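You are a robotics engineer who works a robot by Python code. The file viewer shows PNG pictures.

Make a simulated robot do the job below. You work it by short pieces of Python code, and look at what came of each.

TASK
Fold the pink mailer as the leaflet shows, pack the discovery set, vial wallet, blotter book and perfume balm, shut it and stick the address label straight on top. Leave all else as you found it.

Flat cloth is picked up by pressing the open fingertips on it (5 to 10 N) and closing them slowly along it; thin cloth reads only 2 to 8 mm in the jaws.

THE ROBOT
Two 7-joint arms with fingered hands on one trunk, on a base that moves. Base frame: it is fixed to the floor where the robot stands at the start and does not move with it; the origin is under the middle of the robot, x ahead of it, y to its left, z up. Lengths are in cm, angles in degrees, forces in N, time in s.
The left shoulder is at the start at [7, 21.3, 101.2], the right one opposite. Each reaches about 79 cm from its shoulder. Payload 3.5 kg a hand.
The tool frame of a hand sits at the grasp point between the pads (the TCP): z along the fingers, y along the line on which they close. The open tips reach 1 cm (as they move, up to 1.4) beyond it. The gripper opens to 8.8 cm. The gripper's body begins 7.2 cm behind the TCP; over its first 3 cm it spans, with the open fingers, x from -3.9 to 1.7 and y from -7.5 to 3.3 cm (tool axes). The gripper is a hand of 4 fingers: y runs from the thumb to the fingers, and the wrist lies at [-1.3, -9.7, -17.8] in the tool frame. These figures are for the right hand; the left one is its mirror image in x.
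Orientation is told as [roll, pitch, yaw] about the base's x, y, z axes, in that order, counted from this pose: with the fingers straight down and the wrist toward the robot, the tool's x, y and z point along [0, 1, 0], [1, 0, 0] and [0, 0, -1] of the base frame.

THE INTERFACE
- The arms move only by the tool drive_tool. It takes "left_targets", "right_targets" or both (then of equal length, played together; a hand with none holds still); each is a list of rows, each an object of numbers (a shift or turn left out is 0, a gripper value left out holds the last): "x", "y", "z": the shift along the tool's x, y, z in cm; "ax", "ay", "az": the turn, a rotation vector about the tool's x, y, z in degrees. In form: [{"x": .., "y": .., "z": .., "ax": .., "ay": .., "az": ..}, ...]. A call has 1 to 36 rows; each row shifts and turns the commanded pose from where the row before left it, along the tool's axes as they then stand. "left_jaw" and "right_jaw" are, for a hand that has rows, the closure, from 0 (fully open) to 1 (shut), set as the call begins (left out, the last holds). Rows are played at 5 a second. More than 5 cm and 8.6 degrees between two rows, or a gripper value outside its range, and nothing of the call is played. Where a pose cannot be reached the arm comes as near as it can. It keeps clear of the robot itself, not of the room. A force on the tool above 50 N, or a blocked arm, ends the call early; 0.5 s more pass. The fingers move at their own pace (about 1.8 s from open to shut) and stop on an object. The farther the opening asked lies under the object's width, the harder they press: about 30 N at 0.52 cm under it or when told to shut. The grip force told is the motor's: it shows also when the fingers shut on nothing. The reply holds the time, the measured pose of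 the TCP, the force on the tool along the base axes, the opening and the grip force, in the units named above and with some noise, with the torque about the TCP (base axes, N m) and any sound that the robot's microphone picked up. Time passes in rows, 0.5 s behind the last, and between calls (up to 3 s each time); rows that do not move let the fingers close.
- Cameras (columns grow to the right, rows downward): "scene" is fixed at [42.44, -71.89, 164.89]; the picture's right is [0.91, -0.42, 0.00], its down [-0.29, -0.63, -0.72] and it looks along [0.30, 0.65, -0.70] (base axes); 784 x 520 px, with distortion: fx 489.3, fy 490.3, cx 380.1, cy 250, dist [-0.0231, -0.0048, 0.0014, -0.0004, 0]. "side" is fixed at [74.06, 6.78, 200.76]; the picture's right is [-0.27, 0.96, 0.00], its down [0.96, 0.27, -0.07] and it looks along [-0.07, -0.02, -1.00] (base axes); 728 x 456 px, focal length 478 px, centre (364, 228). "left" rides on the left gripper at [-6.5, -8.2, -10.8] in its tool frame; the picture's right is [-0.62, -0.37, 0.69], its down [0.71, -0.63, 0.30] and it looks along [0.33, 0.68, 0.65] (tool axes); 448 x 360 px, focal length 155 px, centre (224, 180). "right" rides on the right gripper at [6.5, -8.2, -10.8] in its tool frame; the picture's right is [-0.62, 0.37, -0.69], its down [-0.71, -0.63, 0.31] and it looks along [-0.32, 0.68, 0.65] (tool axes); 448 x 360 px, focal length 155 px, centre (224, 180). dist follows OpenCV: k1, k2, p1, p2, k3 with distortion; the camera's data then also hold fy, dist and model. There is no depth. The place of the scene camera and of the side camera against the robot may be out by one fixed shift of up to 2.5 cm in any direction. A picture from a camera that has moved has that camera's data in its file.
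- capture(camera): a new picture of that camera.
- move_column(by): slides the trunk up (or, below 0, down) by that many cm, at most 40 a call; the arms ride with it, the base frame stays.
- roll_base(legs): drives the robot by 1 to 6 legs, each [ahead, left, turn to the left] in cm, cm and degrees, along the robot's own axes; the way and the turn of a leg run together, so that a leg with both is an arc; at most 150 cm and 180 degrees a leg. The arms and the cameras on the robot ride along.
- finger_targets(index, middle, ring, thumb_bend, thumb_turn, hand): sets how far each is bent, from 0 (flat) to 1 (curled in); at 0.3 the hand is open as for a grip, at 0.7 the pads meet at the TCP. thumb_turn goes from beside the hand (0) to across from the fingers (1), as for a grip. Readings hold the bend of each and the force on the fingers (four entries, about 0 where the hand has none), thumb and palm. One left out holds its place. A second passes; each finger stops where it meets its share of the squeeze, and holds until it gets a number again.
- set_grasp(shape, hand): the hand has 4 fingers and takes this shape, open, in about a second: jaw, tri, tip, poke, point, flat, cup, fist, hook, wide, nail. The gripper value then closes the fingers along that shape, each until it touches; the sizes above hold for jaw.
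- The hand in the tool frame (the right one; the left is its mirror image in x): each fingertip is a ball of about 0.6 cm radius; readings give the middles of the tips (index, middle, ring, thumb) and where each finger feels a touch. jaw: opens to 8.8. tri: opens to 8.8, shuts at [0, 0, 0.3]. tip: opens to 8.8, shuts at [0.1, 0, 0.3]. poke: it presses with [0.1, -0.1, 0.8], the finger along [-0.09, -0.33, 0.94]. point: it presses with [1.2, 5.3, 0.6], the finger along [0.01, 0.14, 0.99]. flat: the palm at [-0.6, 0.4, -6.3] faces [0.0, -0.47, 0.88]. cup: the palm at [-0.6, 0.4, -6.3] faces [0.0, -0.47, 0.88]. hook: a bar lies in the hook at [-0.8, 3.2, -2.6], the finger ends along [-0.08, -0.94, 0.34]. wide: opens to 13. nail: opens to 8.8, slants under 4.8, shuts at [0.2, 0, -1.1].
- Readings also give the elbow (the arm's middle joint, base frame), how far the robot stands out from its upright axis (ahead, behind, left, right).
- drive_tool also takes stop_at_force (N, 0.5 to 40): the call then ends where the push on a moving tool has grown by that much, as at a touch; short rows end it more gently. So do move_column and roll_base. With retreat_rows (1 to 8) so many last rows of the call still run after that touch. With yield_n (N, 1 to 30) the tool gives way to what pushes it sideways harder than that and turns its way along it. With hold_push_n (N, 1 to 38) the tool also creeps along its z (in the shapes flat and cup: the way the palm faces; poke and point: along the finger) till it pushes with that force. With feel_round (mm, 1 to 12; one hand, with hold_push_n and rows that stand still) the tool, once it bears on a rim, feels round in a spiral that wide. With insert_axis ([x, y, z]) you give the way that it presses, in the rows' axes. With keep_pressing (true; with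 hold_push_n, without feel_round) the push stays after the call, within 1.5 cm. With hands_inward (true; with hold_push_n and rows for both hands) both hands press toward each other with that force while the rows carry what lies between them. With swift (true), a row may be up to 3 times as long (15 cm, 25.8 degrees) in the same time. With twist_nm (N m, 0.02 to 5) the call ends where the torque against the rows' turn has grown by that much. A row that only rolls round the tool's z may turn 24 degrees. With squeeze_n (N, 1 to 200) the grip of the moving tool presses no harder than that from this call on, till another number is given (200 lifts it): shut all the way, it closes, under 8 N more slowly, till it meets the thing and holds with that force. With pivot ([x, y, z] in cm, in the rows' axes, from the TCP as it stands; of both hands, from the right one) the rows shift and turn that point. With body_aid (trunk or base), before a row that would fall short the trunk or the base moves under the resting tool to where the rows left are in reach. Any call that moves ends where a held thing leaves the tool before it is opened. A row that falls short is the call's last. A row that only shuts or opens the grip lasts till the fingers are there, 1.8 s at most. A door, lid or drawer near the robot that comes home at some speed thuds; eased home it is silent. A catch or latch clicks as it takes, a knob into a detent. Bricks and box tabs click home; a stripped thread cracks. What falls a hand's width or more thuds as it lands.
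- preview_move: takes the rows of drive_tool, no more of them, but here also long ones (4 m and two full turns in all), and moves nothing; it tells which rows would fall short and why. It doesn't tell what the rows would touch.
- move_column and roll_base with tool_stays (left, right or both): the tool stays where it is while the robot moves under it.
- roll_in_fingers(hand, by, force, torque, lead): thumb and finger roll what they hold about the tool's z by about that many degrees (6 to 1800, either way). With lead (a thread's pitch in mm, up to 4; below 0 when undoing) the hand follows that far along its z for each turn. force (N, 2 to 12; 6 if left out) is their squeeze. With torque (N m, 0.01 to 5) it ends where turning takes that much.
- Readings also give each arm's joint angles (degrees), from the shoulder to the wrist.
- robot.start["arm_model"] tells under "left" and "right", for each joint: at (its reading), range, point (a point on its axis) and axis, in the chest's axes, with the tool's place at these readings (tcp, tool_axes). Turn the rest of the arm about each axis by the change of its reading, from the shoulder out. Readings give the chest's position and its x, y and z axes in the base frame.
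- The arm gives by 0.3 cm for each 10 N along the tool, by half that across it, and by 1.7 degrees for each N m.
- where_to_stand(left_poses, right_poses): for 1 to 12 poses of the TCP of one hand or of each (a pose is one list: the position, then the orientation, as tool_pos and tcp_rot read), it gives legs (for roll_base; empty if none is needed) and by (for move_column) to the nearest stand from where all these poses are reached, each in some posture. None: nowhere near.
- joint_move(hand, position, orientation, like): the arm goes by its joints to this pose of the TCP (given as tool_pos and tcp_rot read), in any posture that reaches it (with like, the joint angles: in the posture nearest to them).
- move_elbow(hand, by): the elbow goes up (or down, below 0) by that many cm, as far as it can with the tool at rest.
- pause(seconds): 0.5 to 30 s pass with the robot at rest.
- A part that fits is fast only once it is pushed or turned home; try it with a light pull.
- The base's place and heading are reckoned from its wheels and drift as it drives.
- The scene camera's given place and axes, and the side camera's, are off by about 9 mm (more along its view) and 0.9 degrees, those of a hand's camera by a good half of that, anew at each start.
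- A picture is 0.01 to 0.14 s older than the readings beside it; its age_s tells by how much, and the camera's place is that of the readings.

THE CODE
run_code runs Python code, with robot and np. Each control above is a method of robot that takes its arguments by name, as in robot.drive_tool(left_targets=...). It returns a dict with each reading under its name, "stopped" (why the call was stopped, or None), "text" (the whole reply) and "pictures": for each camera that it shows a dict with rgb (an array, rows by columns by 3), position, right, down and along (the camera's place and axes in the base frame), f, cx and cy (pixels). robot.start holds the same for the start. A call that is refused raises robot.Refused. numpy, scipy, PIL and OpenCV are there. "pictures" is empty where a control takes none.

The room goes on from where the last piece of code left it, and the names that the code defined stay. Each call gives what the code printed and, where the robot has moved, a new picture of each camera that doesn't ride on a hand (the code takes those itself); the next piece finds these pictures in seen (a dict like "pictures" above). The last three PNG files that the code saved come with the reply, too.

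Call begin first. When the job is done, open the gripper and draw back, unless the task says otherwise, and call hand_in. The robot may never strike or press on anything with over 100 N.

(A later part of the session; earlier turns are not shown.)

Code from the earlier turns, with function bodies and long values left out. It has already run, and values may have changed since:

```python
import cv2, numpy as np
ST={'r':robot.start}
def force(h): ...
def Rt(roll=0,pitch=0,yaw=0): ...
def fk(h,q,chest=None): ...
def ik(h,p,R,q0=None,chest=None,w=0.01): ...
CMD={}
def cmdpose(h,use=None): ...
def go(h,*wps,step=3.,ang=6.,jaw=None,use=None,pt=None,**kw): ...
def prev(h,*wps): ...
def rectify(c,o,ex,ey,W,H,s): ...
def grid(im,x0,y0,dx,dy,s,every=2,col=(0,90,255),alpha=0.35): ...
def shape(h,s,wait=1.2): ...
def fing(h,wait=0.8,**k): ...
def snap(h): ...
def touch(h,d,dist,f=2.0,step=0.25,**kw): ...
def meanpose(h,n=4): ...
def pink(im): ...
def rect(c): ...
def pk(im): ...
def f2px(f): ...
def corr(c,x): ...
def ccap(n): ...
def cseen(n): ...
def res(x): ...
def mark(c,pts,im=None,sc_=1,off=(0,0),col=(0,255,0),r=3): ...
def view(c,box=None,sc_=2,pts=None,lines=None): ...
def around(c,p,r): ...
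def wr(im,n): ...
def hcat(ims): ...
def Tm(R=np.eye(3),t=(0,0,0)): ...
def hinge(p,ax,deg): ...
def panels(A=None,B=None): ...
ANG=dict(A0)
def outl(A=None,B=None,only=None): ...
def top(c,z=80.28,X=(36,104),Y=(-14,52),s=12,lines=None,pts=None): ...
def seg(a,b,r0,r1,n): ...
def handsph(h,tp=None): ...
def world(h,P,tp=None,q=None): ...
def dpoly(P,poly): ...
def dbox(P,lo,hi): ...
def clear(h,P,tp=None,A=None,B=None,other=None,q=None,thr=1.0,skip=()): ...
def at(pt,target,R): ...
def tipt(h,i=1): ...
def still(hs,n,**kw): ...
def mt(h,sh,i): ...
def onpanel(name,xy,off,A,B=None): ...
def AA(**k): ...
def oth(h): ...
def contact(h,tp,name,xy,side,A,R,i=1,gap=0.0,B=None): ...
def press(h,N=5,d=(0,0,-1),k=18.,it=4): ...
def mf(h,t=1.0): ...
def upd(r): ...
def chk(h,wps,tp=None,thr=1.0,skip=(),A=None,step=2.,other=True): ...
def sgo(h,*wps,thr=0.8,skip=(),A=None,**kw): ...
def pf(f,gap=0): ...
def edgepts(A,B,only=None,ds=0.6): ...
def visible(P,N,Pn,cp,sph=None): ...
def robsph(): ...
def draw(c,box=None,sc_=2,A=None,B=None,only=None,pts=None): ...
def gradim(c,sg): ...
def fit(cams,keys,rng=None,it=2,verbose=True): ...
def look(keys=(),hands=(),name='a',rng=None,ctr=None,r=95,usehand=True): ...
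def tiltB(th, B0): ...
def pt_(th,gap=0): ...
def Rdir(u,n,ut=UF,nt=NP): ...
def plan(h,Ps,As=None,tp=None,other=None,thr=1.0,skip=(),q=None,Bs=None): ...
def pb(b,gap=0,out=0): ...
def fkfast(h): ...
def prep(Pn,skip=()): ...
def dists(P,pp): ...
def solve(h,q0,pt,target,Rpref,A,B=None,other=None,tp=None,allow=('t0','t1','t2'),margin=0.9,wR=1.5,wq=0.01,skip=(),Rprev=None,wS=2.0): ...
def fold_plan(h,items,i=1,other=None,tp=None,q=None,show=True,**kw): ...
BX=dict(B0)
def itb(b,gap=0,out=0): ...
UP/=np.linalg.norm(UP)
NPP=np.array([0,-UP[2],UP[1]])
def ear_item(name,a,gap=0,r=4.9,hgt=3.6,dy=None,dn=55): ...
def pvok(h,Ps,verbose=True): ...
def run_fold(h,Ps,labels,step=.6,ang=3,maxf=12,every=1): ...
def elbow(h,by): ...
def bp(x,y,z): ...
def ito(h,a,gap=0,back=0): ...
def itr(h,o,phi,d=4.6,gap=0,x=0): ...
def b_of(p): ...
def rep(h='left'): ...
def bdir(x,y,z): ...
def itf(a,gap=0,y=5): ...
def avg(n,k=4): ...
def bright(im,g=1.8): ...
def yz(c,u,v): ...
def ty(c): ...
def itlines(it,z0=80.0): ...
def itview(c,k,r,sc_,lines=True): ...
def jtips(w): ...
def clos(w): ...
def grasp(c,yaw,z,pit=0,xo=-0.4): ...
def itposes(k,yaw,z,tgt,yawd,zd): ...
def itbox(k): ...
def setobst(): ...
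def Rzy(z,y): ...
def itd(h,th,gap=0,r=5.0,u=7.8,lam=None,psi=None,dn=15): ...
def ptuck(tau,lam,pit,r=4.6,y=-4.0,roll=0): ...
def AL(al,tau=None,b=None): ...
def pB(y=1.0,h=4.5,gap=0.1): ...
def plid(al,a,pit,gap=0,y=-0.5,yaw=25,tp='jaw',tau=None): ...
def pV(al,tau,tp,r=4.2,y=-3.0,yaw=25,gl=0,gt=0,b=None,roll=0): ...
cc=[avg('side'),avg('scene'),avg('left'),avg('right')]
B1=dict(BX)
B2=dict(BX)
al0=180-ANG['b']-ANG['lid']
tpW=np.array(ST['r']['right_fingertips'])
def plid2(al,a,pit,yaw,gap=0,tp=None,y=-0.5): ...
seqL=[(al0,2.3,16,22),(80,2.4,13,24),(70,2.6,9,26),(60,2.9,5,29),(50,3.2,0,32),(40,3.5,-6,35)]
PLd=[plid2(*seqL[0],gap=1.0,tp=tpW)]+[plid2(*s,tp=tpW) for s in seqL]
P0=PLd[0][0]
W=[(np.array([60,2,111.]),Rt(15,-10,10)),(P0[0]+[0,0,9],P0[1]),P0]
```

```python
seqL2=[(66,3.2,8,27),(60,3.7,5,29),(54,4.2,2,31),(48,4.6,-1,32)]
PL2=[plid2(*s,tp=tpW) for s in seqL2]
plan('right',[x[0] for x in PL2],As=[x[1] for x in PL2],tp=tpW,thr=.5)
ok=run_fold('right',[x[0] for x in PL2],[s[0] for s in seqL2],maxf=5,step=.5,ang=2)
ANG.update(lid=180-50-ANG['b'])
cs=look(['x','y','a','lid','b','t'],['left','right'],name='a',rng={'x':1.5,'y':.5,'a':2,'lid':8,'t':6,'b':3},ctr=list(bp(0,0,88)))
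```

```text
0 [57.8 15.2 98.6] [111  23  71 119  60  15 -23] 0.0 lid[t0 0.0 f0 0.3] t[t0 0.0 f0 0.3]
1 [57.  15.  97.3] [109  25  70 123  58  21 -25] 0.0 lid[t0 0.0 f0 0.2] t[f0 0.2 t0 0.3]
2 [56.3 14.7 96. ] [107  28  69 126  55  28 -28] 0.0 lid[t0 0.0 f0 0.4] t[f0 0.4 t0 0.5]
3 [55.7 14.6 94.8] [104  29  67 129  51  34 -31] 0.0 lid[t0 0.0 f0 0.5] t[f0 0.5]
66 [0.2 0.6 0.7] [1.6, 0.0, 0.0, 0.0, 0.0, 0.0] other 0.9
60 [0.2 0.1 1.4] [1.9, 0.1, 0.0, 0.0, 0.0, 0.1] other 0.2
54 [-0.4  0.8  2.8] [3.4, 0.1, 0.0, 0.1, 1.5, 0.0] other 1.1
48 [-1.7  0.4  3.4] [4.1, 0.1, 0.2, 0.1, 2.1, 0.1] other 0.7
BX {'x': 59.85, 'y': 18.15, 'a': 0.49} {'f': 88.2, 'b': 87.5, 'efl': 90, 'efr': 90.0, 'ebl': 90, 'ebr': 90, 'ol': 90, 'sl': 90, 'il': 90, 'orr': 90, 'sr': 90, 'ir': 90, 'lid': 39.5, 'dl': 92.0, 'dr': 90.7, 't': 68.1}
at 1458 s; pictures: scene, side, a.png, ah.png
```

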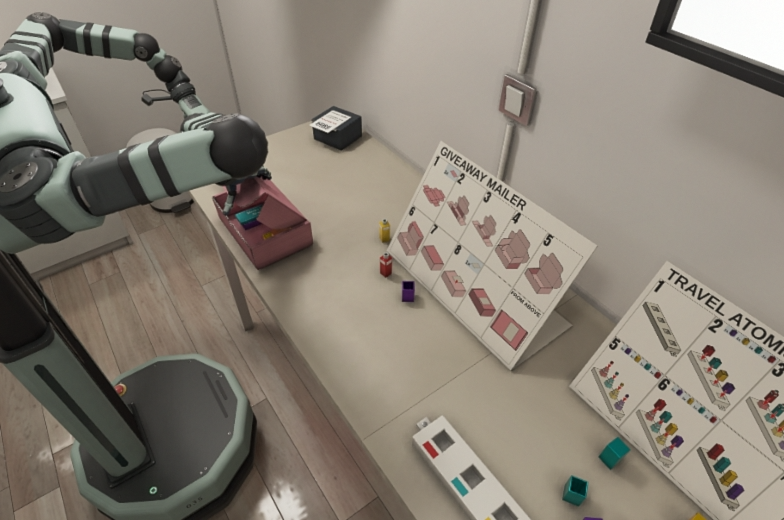

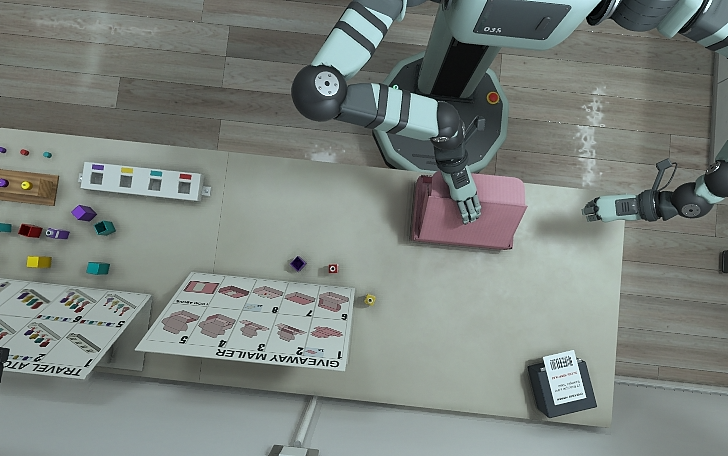

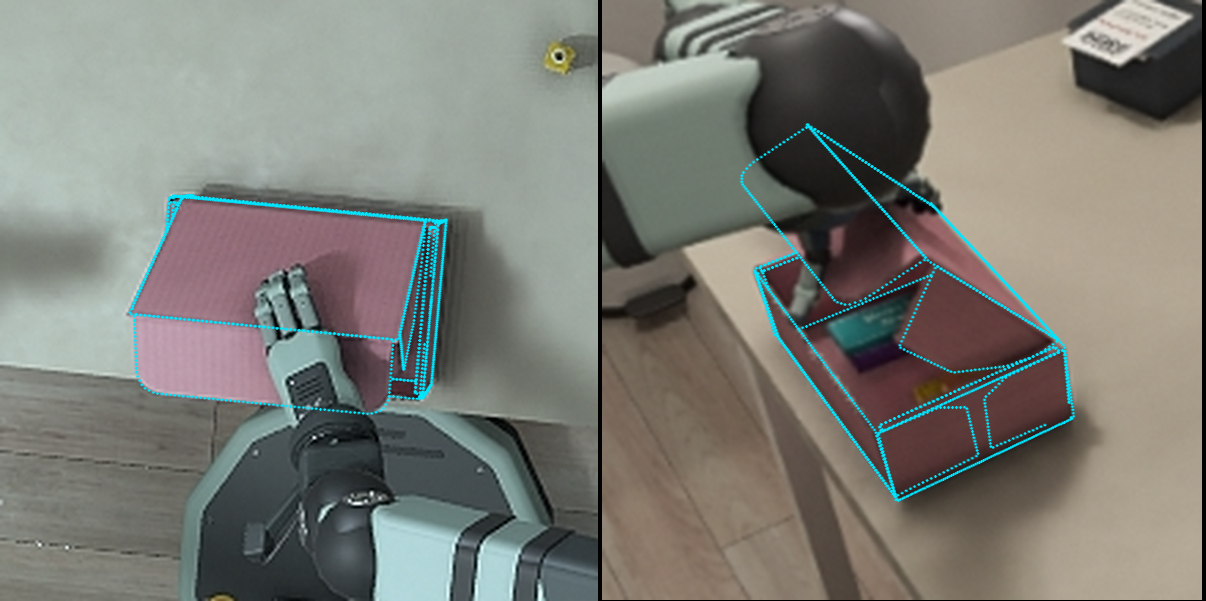

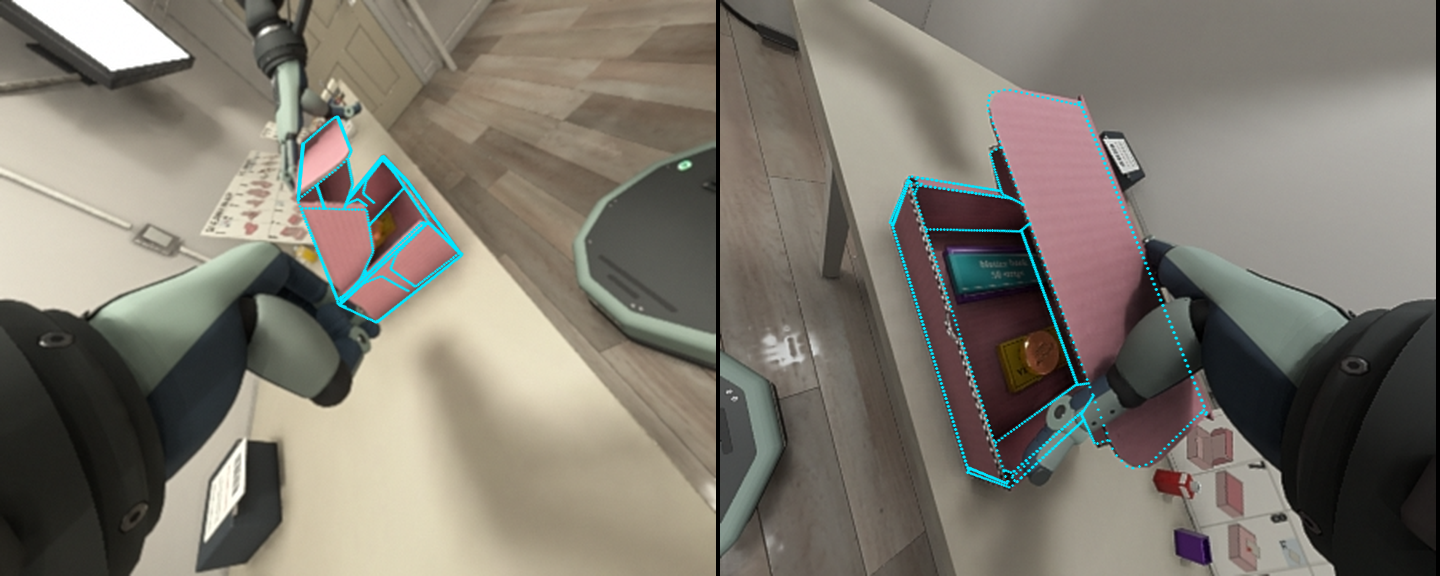

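```python
print(ST['r']['right_touch'])
cd=avg('side',6);cs=avg('scene',6);cl=avg('left',6);cr=avg('right',6)
wr(hcat([bright(np.ascontiguousarray(np.rot90(view(cd,around(cd,bp(2,-11,87),26),11),2)),1.5),bright(view(cs,around(cs,bp(3,-11,87),28),10),1.6)]),'a')
wr(hcat([bright(view(cl,around(cl,bp(3,11,88),40),7),1.2),bright(view(cr,(150,80,330,310),3),1.5)]),'b')
```

```text
[[0.71, 6.74, -1.12], None, None, [-0.39, -4.4, -2.79]]
at 1458 s; pictures: a.png, b.png
```

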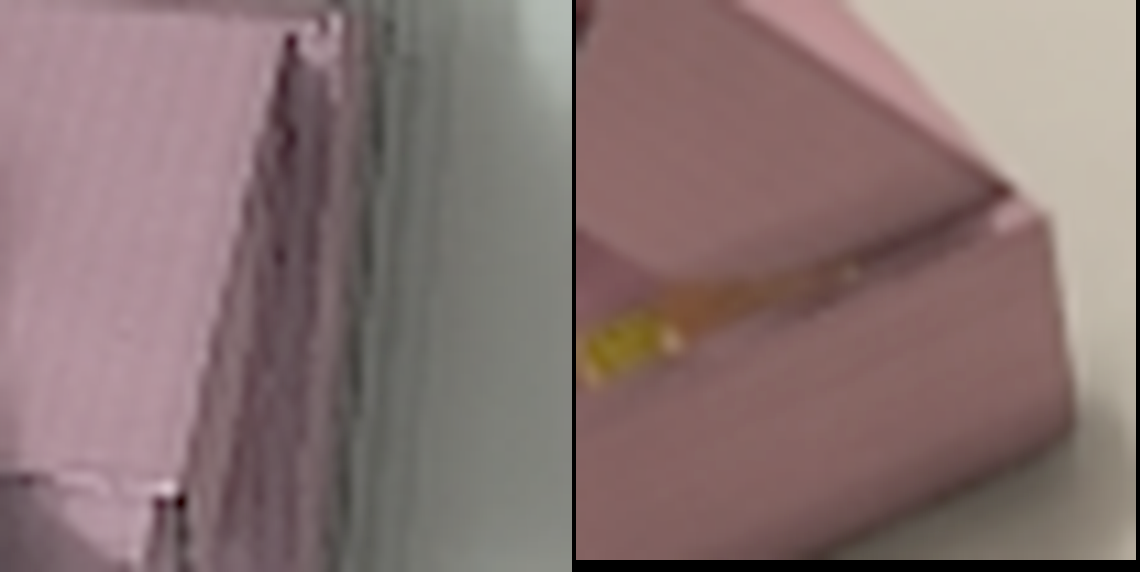

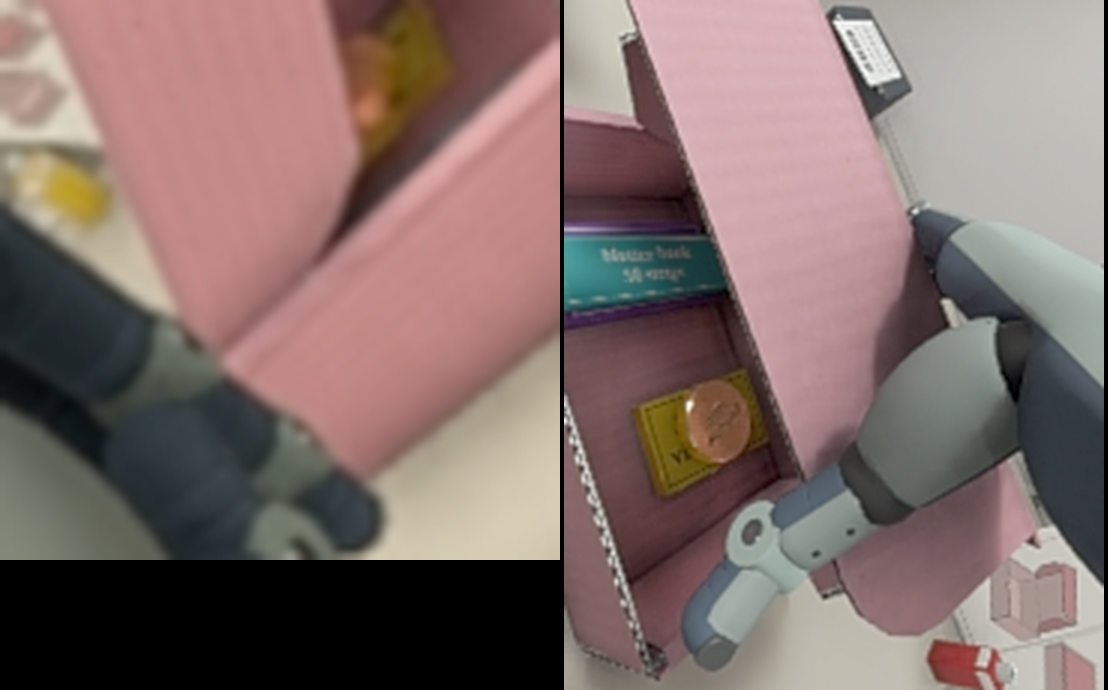

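```python
seqL3=[(50,3.2,2,32),(44,2.9,0,33),(37,2.8,-4,34),(30,2.8,-9,35),(23,2.8,-14,36)]
PL3=[plid2(*s,tp=tpW) for s in seqL3]
plan('right',[x[0] for x in PL3],As=[x[1] for x in PL3],tp=tpW,thr=.8)
f0=force('right')
for P_,s in zip(PL3,seqL3):
    if not pvok('right',[P_[0]]): break
    go('right',P_[0],step=.5,ang=2,quiet=True,use=True);f=mf('right',.6)
    print(s[0],f.round(1),ST['r']['right_finger forces'])
    if np.linalg.norm(f)>6: break
ANG.update(lid=180-s[0]-2-ANG['b'])
cs=look(['x','y','a','lid','b','t'],['left','right'],name='a',rng={'x':1.0,'y':.5,'a':2,'lid':8,'t':8,'b':3},ctr=list(bp(0,0,86)))
```

```text
0 [54.8 14.6 96.4] [108  28  68 130  55  28 -26] 0.0 lid[t0 0.0 t1 0.6] t[t0 0.5]
1 [53.7 14.5 95.6] [106  29  67 133  53  33 -27] 0.0 lid[t0 0.0 t1 0.5] t[t0 0.6]
2 [52.6 14.4 94.1] [102  31  65 136  49  43 -32] 0.0 lid[t0 0.0 t1 0.5] t[t0 0.7]
3 [51.9 14.4 92.3] [ 94  36  62 138  36  53 -48] 0.0 lid[t0 0.0 t1 0.4] t[t0 0.7]
4 [51.3 14.4 90.4] [ 82  44  58 137   3  58 -86] 0.1 lid[t0 0.0 t1 0.3] t[t0 0.7]
50 [ 0.8 -0.1  0.4] [0.6, 0.0, 0.0, 0.0, 0.2, 0.0]
44 [ 1.1 -0.   1.4] [2.0, 0.0, 0.0, 0.0, 0.3, 0.0]
37 [ 0.9 -0.2  2.3] [2.3, 0.1, 0.0, 0.1, 0.4, 0.0]
30 [-0.3 -0.5  3.1] [2.8, 0.0, 0.1, 0.0, 1.0, 0.1]
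23 [-0.2 -0.6  2.7] [2.0, 0.0, 0.0, 0.0, 0.5, 0.1]
BX {'x': 58.52, 'y': 18.1, 'a': -1.04} {'f': 88.2, 'b': 91.5, 'efl': 90, 'efr': 90.0, 'ebl': 90, 'ebr': 90, 'ol': 90, 'sl': 90, 'il': 90, 'orr': 90, 'sr': 90, 'ir': 90, 'lid': 59.3, 'dl': 92.0, 'dr': 90.7, 't': 57.7}
at 1467 s; pictures: scene, side, a.png, ah.png
```

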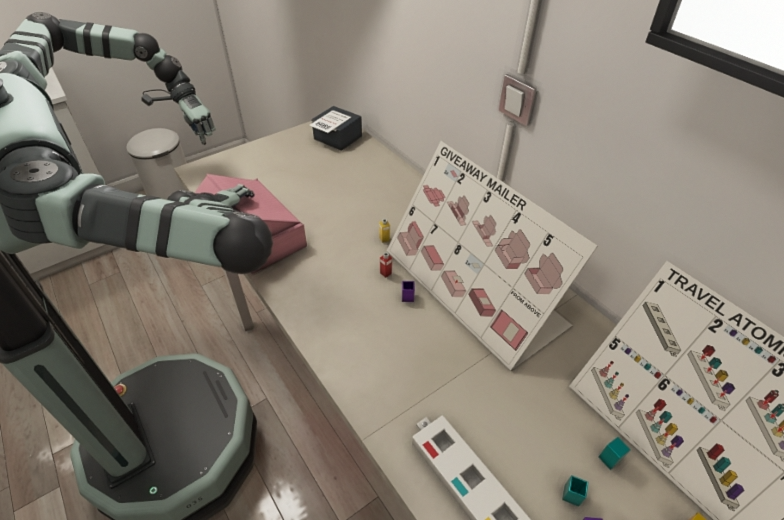

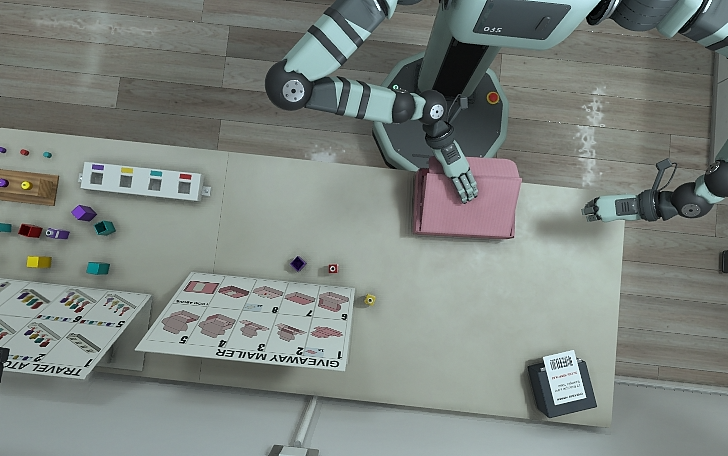

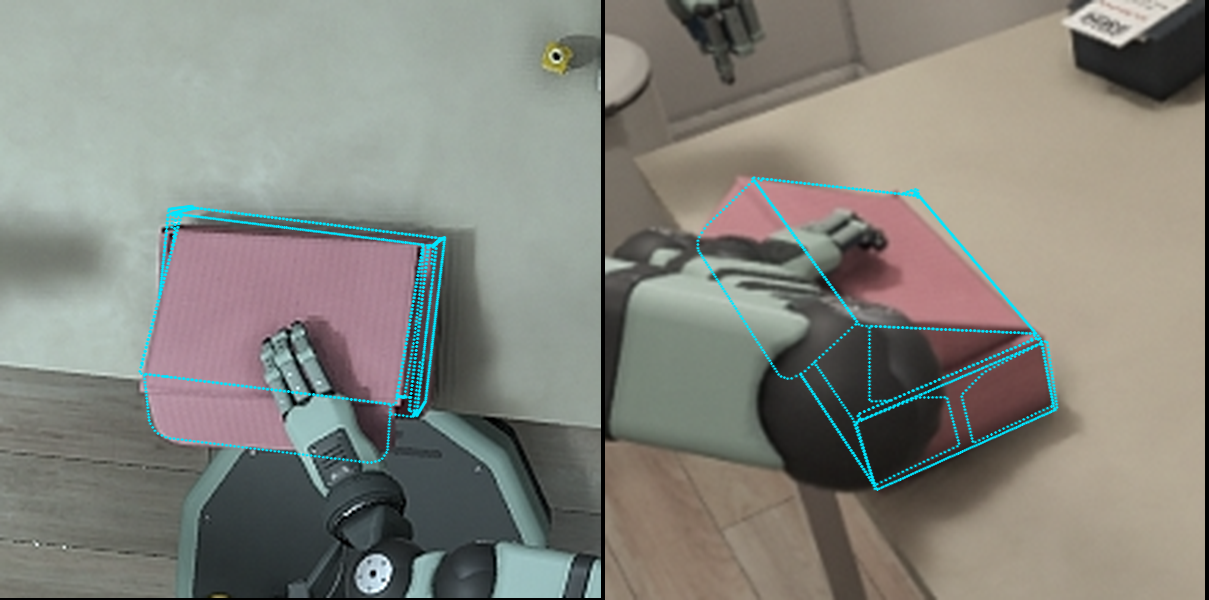

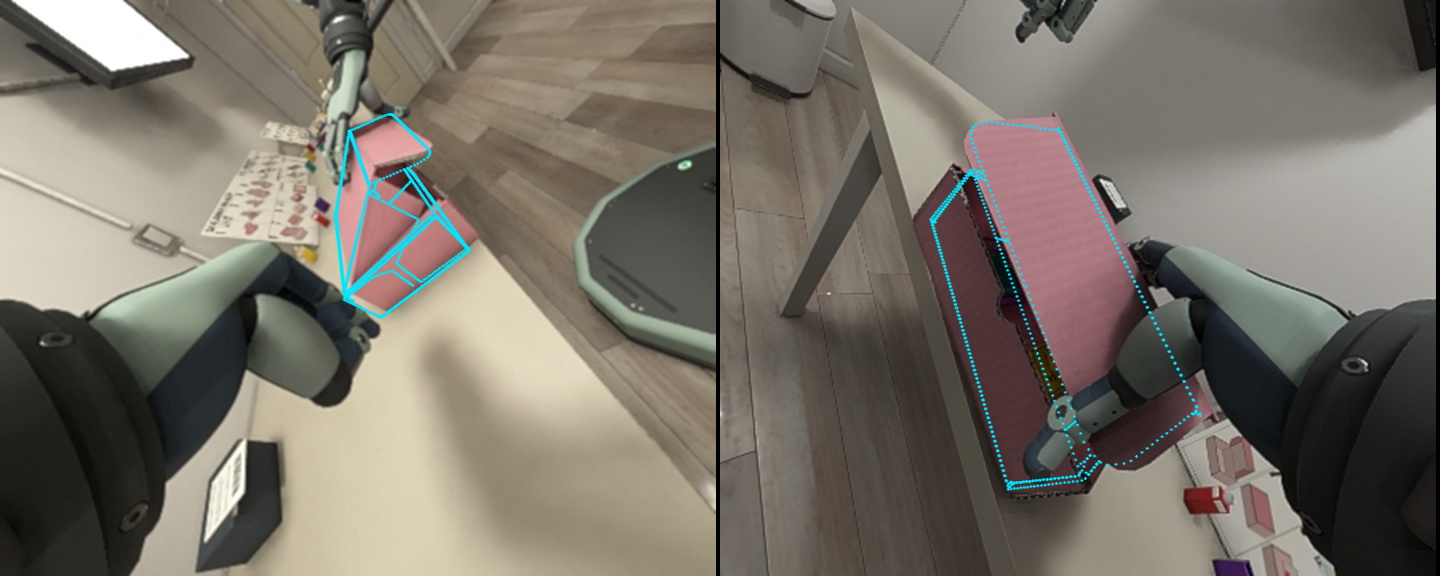

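```python
BX.update(x=57.6,y=18.2,a=1.0);ANG.update(b=88,lid=63,t=69)
cc=[avg('side'),avg('scene'),avg('left'),avg('right')]
fit(cc,['x','a','y','lid','t','b','f'],{'x':1.0,'y':.6,'a':3,'lid':6,'t':8,'b':3,'f':2},it=3)
def show(cc,name='a',ctr=None,r=70):
    ctr=bp(0,0,85) if ctr is None else ctr
    wr(hcat([np.rot90(draw(cc[0],around(cc[0],ctr,r),300/r),2),draw(cc[1],around(cc[1],ctr,r),300/r)]),name)
    if len(cc)>2: wr(hcat([draw(c,None,1.6) for c in cc[2:]]),name+'h')
show(cc)
```

```text
BX {'x': 57.43, 'y': 18.08, 'a': 2.9} {'f': 88.1, 'b': 88.0, 'efl': 90, 'efr': 90.0, 'ebl': 90, 'ebr': 90, 'ol': 90, 'sl': 90, 'il': 90, 'orr': 90, 'sr': 90, 'ir': 90, 'lid': 60.0, 'dl': 92.0, 'dr': 90.7, 't': 67.1}
at 1467 s; pictures: a.png, ah.png
```

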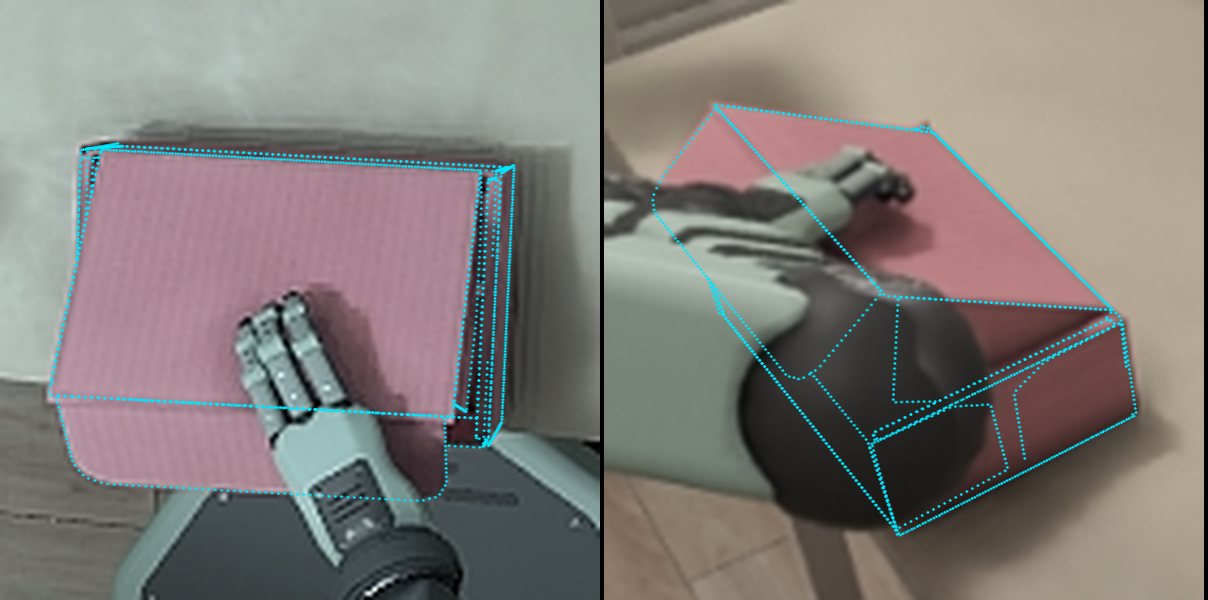

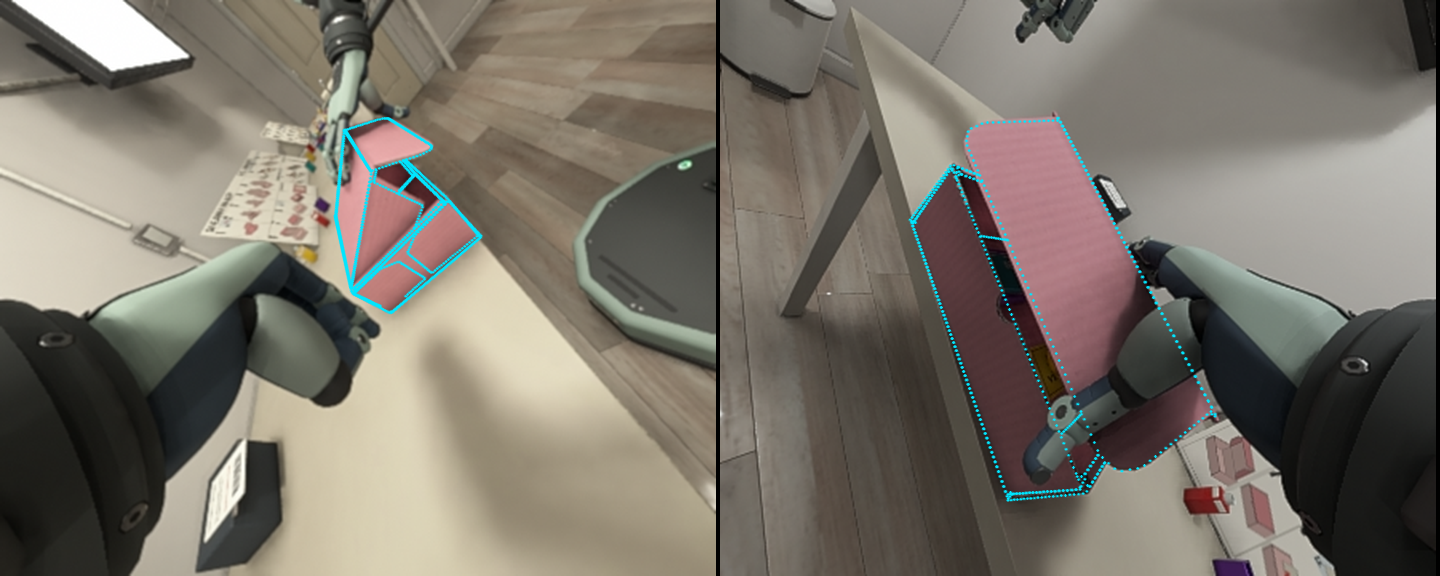

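```python
back=[(36,4.5,-10,36),(44,4.0,-5,35),(54,3.5,0,34)]
p,R=cmdpose('right')
W=[(p+[0.8,0,2],Rt(0,-10,36)),(p+[2.2,0,5],Rt(0,-5,36)),(p+[3.5,0,9],Rt(0,0,36)),(p+[5,-2,15],Rt(0,0,36))]
print(pvok('right',W));go('right',*W,step=.8,ang=3)
shape('right','jaw',0.5);still(['right'],4,jaw={'right':clos(6.4)},quiet=True);upd(robot.pause(seconds=1))
ANG.update(lid=32)
cc=[avg('side'),avg('scene'),avg('left'),avg('right')]
fit(cc,['lid','x','a','y','lid','t','b','f'],{'x':1.0,'y':.6,'a':3,'lid':10,'t':6,'b':3,'f':2},it=3);show(cc)
tg=onpanel('f',(-7.65-2.6,2.5),-0.75,{})
Pp=fold_plan('left',[(tg+[-1.5,0,0],Rt(0,-35,-35),AA())],i=0,allow=('t0',),wR=4,other=oth('left'))[0]
W=[(np.array([47,36,90.]),Rt(0,-25,-55)),(Pp[0]+[-2.5,2,1.5],Pp[1]),Pp]
print(pvok('left',W+[(Pp[0]+[5,0,0],Pp[1])]),chk('left',W))
```

```text
True
right p [ 56.38  12.21 105.47] rpy [-0.2  0.1 35.8] F [-0.  -0.2  0.6] open 12.95 g 0.0 ff [0.0, 0.0, 0.1, 0.1, 0.0, 0.0] q [120  38  76 132  58  12 -31]
BX {'x': 57.53, 'y': 18.06, 'a': 3.0} {'f': 89.7, 'b': 88.1, 'efl': 90, 'efr': 90.0, 'ebl': 90, 'ebr': 90, 'ol': 90, 'sl': 90, 'il': 90, 'orr': 90, 'sr': 90, 'ir': 90, 'lid': 39.0, 'dl': 92.0, 'dr': 90.7, 't': 62.5}
0 [47.5 20.1 82.7] rpy [  3 -43 -33] q [  24   36   66  116  -73   15 -164] e0.0 f[f2 0.3]
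  near [47.47 20.38 82.93] f[f2 0.3]
True 1
at 1476 s; pictures: scene, side, a.png, ah.png
```

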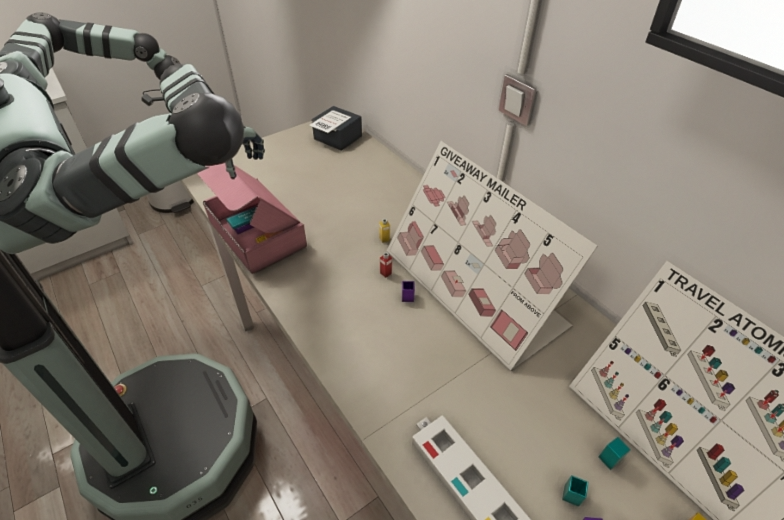

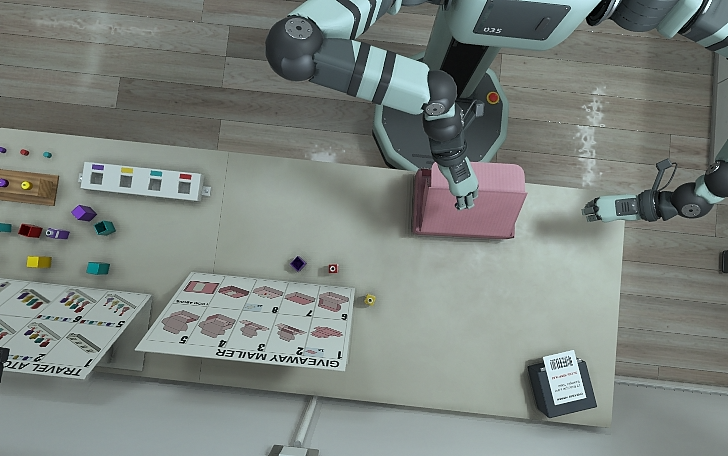

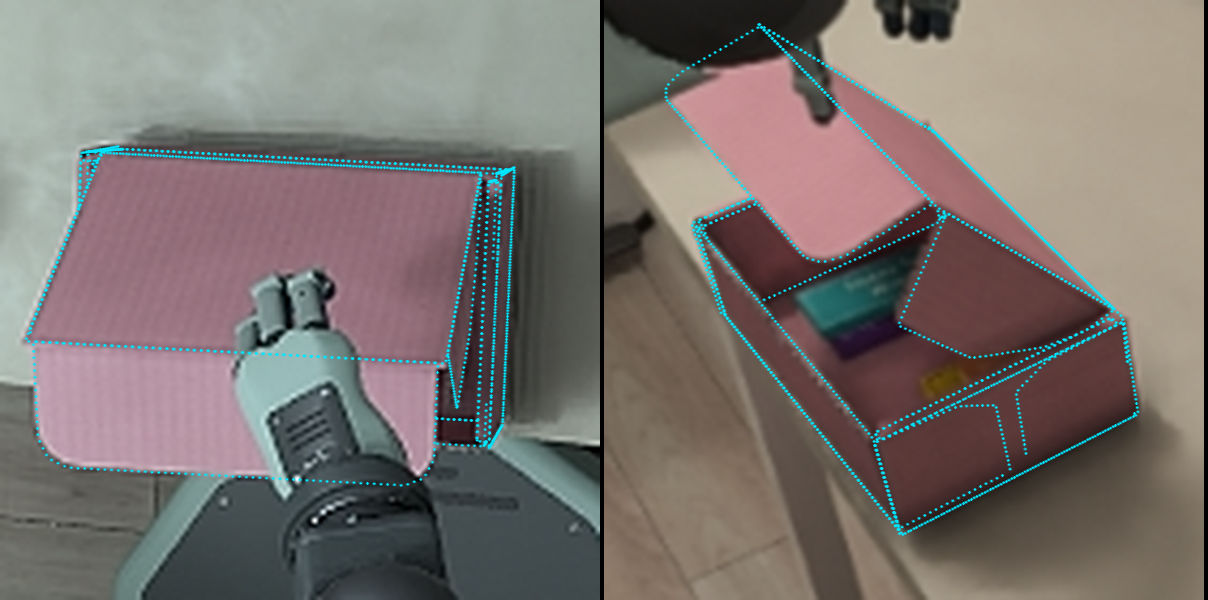

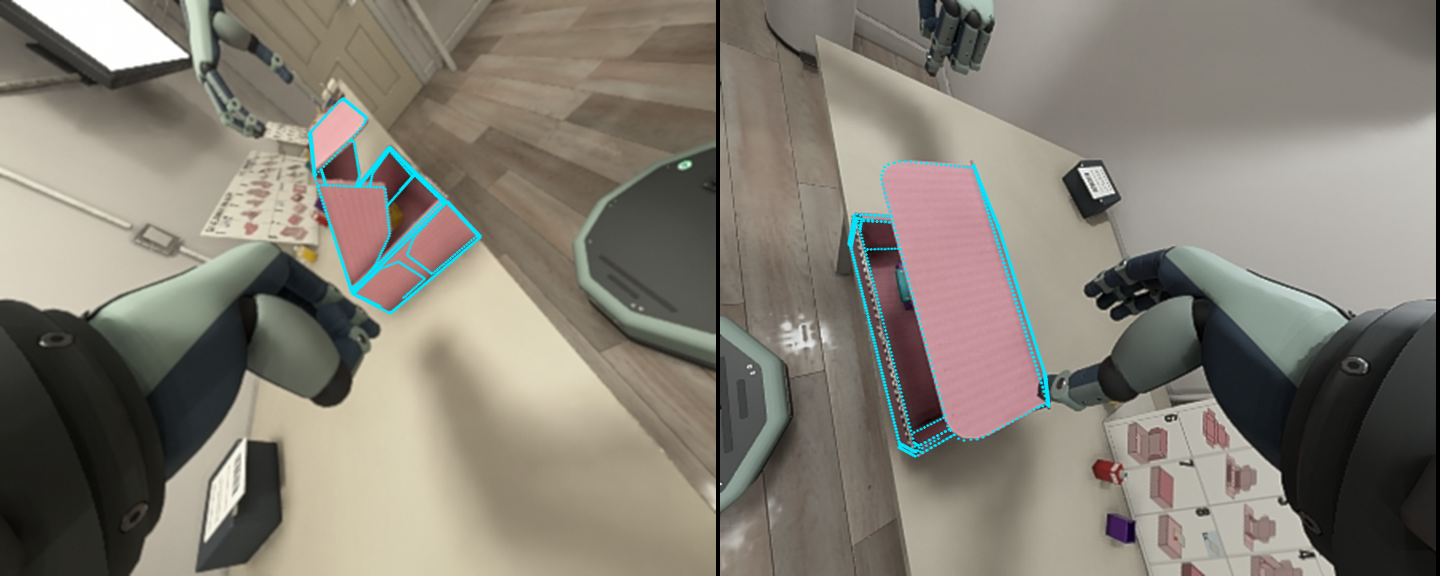

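```python
ANG.update(f=88.2)
tg=onpanel('f',(-7.65-2.6,2.6),-0.75,{})
u=np.array([np.cos(np.radians(35))*np.cos(np.radians(35)),-np.sin(np.radians(35))*np.cos(np.radians(35)),-np.sin(np.radians(35))])
Pp=fold_plan('left',[(tg+[-1.2,0,0],Rdir(u,[0,0,-1],UP,NPP),AA())],i=0,allow=('t0',),wR=4,other=oth('left'),tp='point')[0]
W=[(np.array([48,37,88.]),Rt(0,-28,-55)),(Pp[0]+[-2.5,3,1.5],Pp[1]),Pp]
ok=pvok('left',W+[(Pp[0]+[5,0,0],Pp[1])]);bad=chk('left',W,tp='point',thr=.7);print(ok,bad)
if ok and not bad:
    shape('left','point',2.0)
    sgo('left',*W,thr=.6,step=2.2,quiet=True)
    for i in range(2):
        p,R=cmdpose('left');go('left',p+[1.6 if i else 3.0,0,0],step=.35,quiet=True);print(force('left').round(1),ST['r']['left_finger forces'])
    BX['x']+=3.4
    cc=[avg('side'),avg('scene'),avg('left'),avg('right')]
    fit(cc,['x','a','y','lid','t'],{'x':1.0,'y':1.0,'a':5,'lid':3,'t':4},it=3);show(cc)
```

```text
0 [47.7 20.2 82.7] rpy [  0 -47 -35] q [  13   42   77  105  -63   -3 -153] e0.0 
  near [46.12 32.94 85.15] f[t0 0.4] efl[t0 0.7] ol[t0 0.6]
True 1
at 1476 s; pictures: scene, side
```

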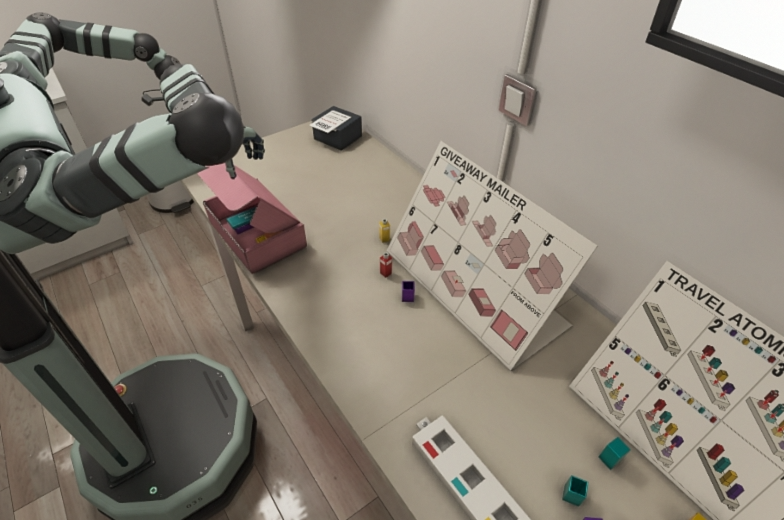

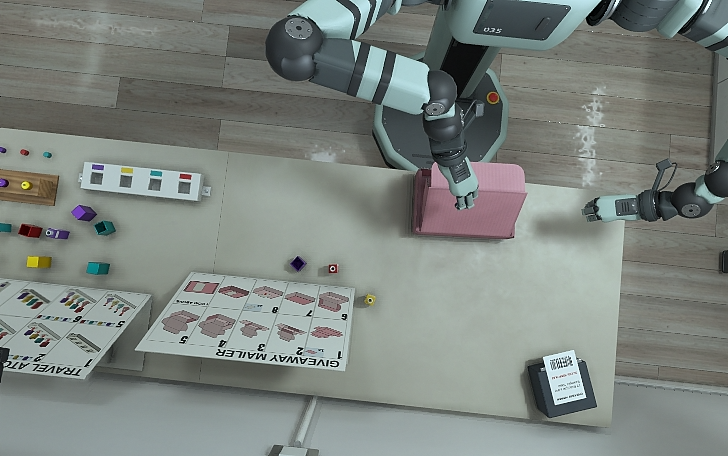

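```python
W=[(np.array([45,39,87.]),Rt(0,-30,-58)),(Pp[0]+[-3.5,4,1.5],Pp[1]),Pp]
ok=pvok('left',W+[(Pp[0]+[5,0,0],Pp[1])]);bad=chk('left',W,tp='point',thr=.7);print(ok,bad)
if ok and not bad:
    shape('left','point',2.0)
    sgo('left',*W,thr=.6,step=2.2,quiet=True)
    for i in range(2):
        p,R=cmdpose('left');go('left',p+[1.6 if i else 3.0,0,0],step=.35,quiet=True);print(force('left').round(1),ST['r']['left_finger forces'])
    BX['x']+=3.4
    cc=[avg('side'),avg('scene'),avg('left'),avg('right')]
    fit(cc,['x','a','y','lid','t'],{'x':1.0,'y':1.0,'a':5,'lid':3,'t':4},it=3);show(cc)
```

```text
True 0
[ 0.5 -0.5  0.3] [0.1, 0.0, 0.0, 0.1, 0.0, 0.1]
[-0.7 -1.  -0.3] [0.7, 0.1, 0.0, 0.0, 0.1, 0.1]
BX {'x': 61.3, 'y': 17.99, 'a': 1.0} {'f': 88.2, 'b': 88.1, 'efl': 90, 'efr': 90.0, 'ebl': 90, 'ebr': 90, 'ol': 90, 'sl': 90, 'il': 90, 'orr': 90, 'sr': 90, 'ir': 90, 'lid': 39.0, 'dl': 92.0, 'dr': 90.7, 't': 64.9}
at 1487 s; pictures: scene, side, a.png, ah.png
```

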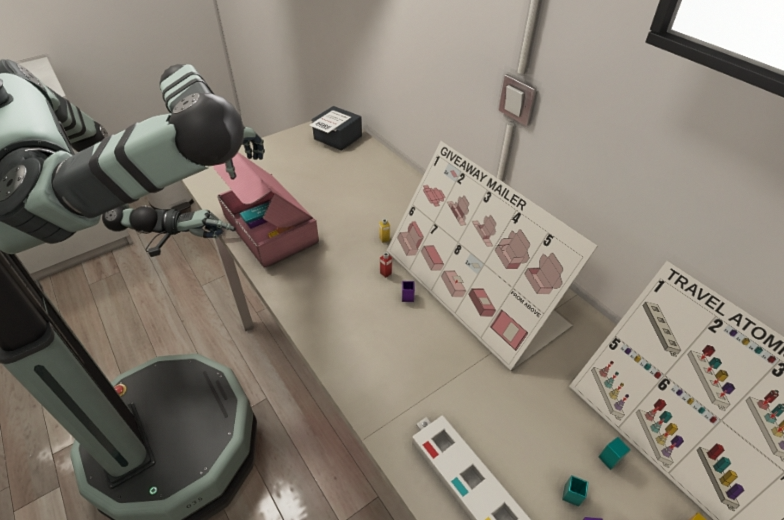

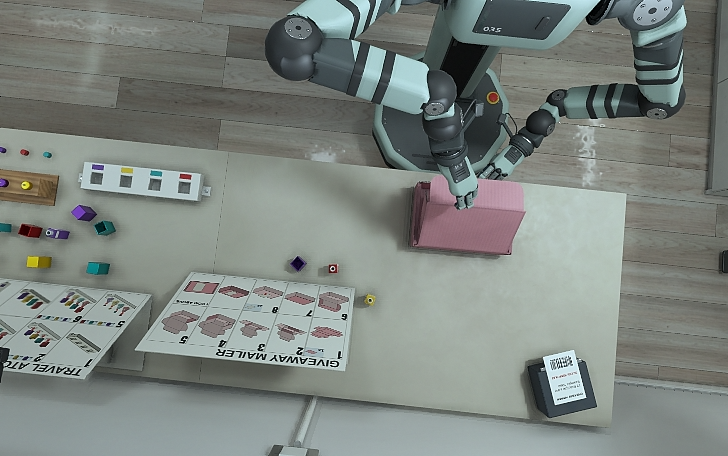

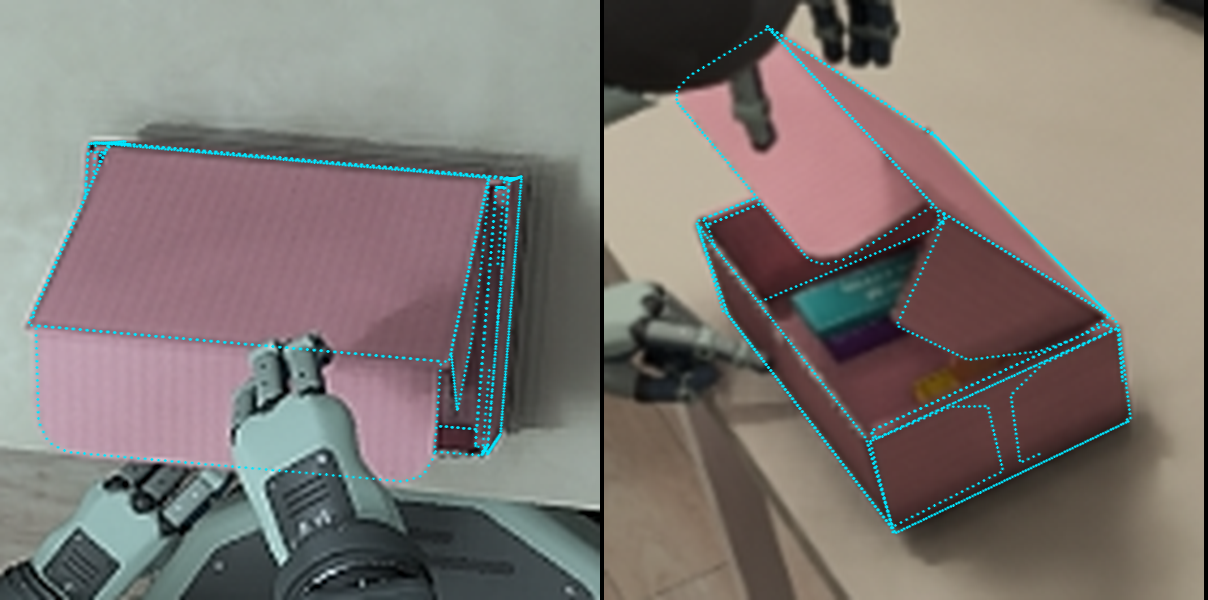

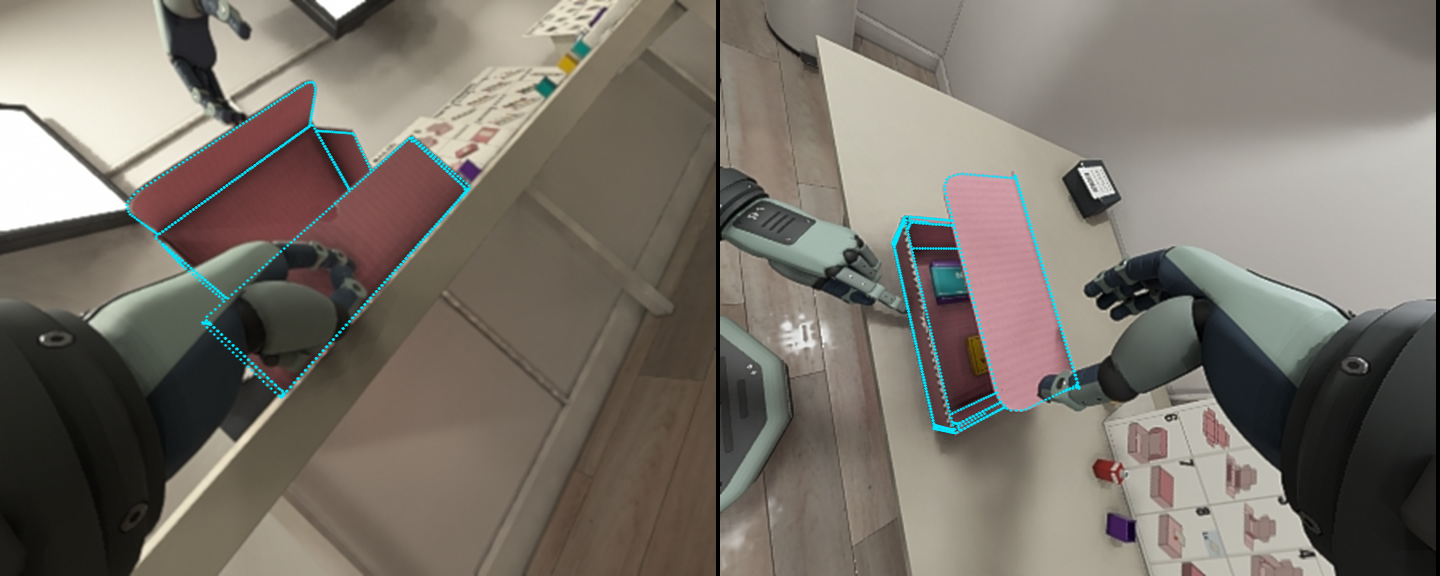

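```python
p,R=cmdpose('left')
W=[(p+[-3,1,0.5],R),(np.array([48,39,88.]),Rt(0,-30,-58)),(np.array([62,44,93.]),Rt(0,-12,-85))]
print(pvok('left',W));go('left',W[0],quiet=True,step=1.5);sgo('left',*W[1:],quiet=True)
shape('left','poke',2.0)
cc=[avg('side'),avg('scene'),avg('left'),avg('right')]
fit(cc,['x','a','y','lid','t','b'],{'x':.6,'y':.6,'a':2,'lid':3,'t':4,'b':2},it=3);show(cc)
tg=onpanel('b',(7.65+4.8,3.0),-0.75-0.15,{})
PB=fold_plan('left',[(tg,Rt(4,-14,-92),AA())],i=0,allow=('t0',),wR=3,q=np.array([65,27,103,73,50,-14,-143.]))[0]
qB=ik('left',*PB,q0=np.array([65,27,103,73,50,-14,-143.]))[0];oB=world('left',PB,None,qB)
tpV=np.array(ST['r']['right_fingertips']);print(tpV)
seqV=[(53,65),(46,67),(40,71),(35,78),(32,86),(30,93),(29,98),(25,99),(20,100)]
PV=[pV(al,tau,tpV,yaw=36,y=1.5,r=4.3) for al,tau in seqV]
print([(round(x[2]),x[3][0]) for x in PV])
q=plan('right',[x[0] for x in PV],As=[x[1] for x in PV],tp=tpV,other=oB,thr=.6)
```

```text
True
BX {'x': 61.36, 'y': 17.99, 'a': 1.2} {'f': 88.2, 'b': 88.3, 'efl': 90, 'efr': 90.0, 'ebl': 90, 'ebr': 90, 'ol': 90, 'sl': 90, 'il': 90, 'orr': 90, 'sr': 90, 'ir': 90, 'lid': 38.9, 'dl': 92.0, 'dr': 90.7, 't': 62.4}
0 [70.  21.2 84.9] rpy [ -9  -9 -89] q [  79    5   68   29   43  -56 -132] e0.0 b[t0 0.2] lid[t0 0.2]
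[[ 0.45  3.82  0.39]
 [-0.93  3.81  0.35]
 [-2.37  3.78  0.06]
 [-0.02 -3.97  0.2 ]]
[(4, np.float64(1.7)), (-2, np.float64(1.7)), (-8, np.float64(1.9)), (-14, np.float64(2.2)), (-18, np.float64(2.6)), (-21, np.float64(3.1)), (-22, np.float64(3.5)), (-25, np.float64(3.6)), (-28, np.float64(3.8))]
0 [59.1 21.8 99.1] [110  15  73 111  55  14 -32] 0.0 lid[t0 0.0] t[t3 0.0]
1 [57.7 21.8 97.7] [107  18  72 119  52  27 -31] 0.0 lid[t0 0.0] t[t3 0.0]
2 [56.8 21.7 96.2] [104  20  69 124  47  39 -33] 0.0 lid[t0 0.0 t1 0.6] t[t3 0.0]
3 [56.4 21.6 94.8] [ 99  23  65 127  36  50 -42] 0.0 lid[t0 0.0 t1 0.5] t[t3 0.0]
4 [56.4 21.6 93.8] [ 96  25  60 128  21  55 -56] 0.0 lid[t0 0.0 t1 0.5] t[t3 0.0]
5 [56.6 21.5 93. ] [ 94  26  55 128   6  57 -68] 0.0 lid[t0 0.0 t1 0.4] t[t3 0.0]
6 [56.8 21.5 92.6] [ 93  26  53 127  -1  58 -73] 0.0 lid[t0 0.0 t1 0.4] t[t3 0.0]
7 [56.6 21.5 91.7] [ 91  25  46 126 -21  58 -89] 0.0 lid[t0 0.0 t1 0.4] t[t3 0.0]
8 [56.5 21.4 90.5] [  85   24   41  124  -43   57 -107] 0.0 f[t3 0.3] lid[t0 0.0 t1 0.3] t[t3 0.0]
at 1495 s; pictures: scene, side, a.png, ah.png
```

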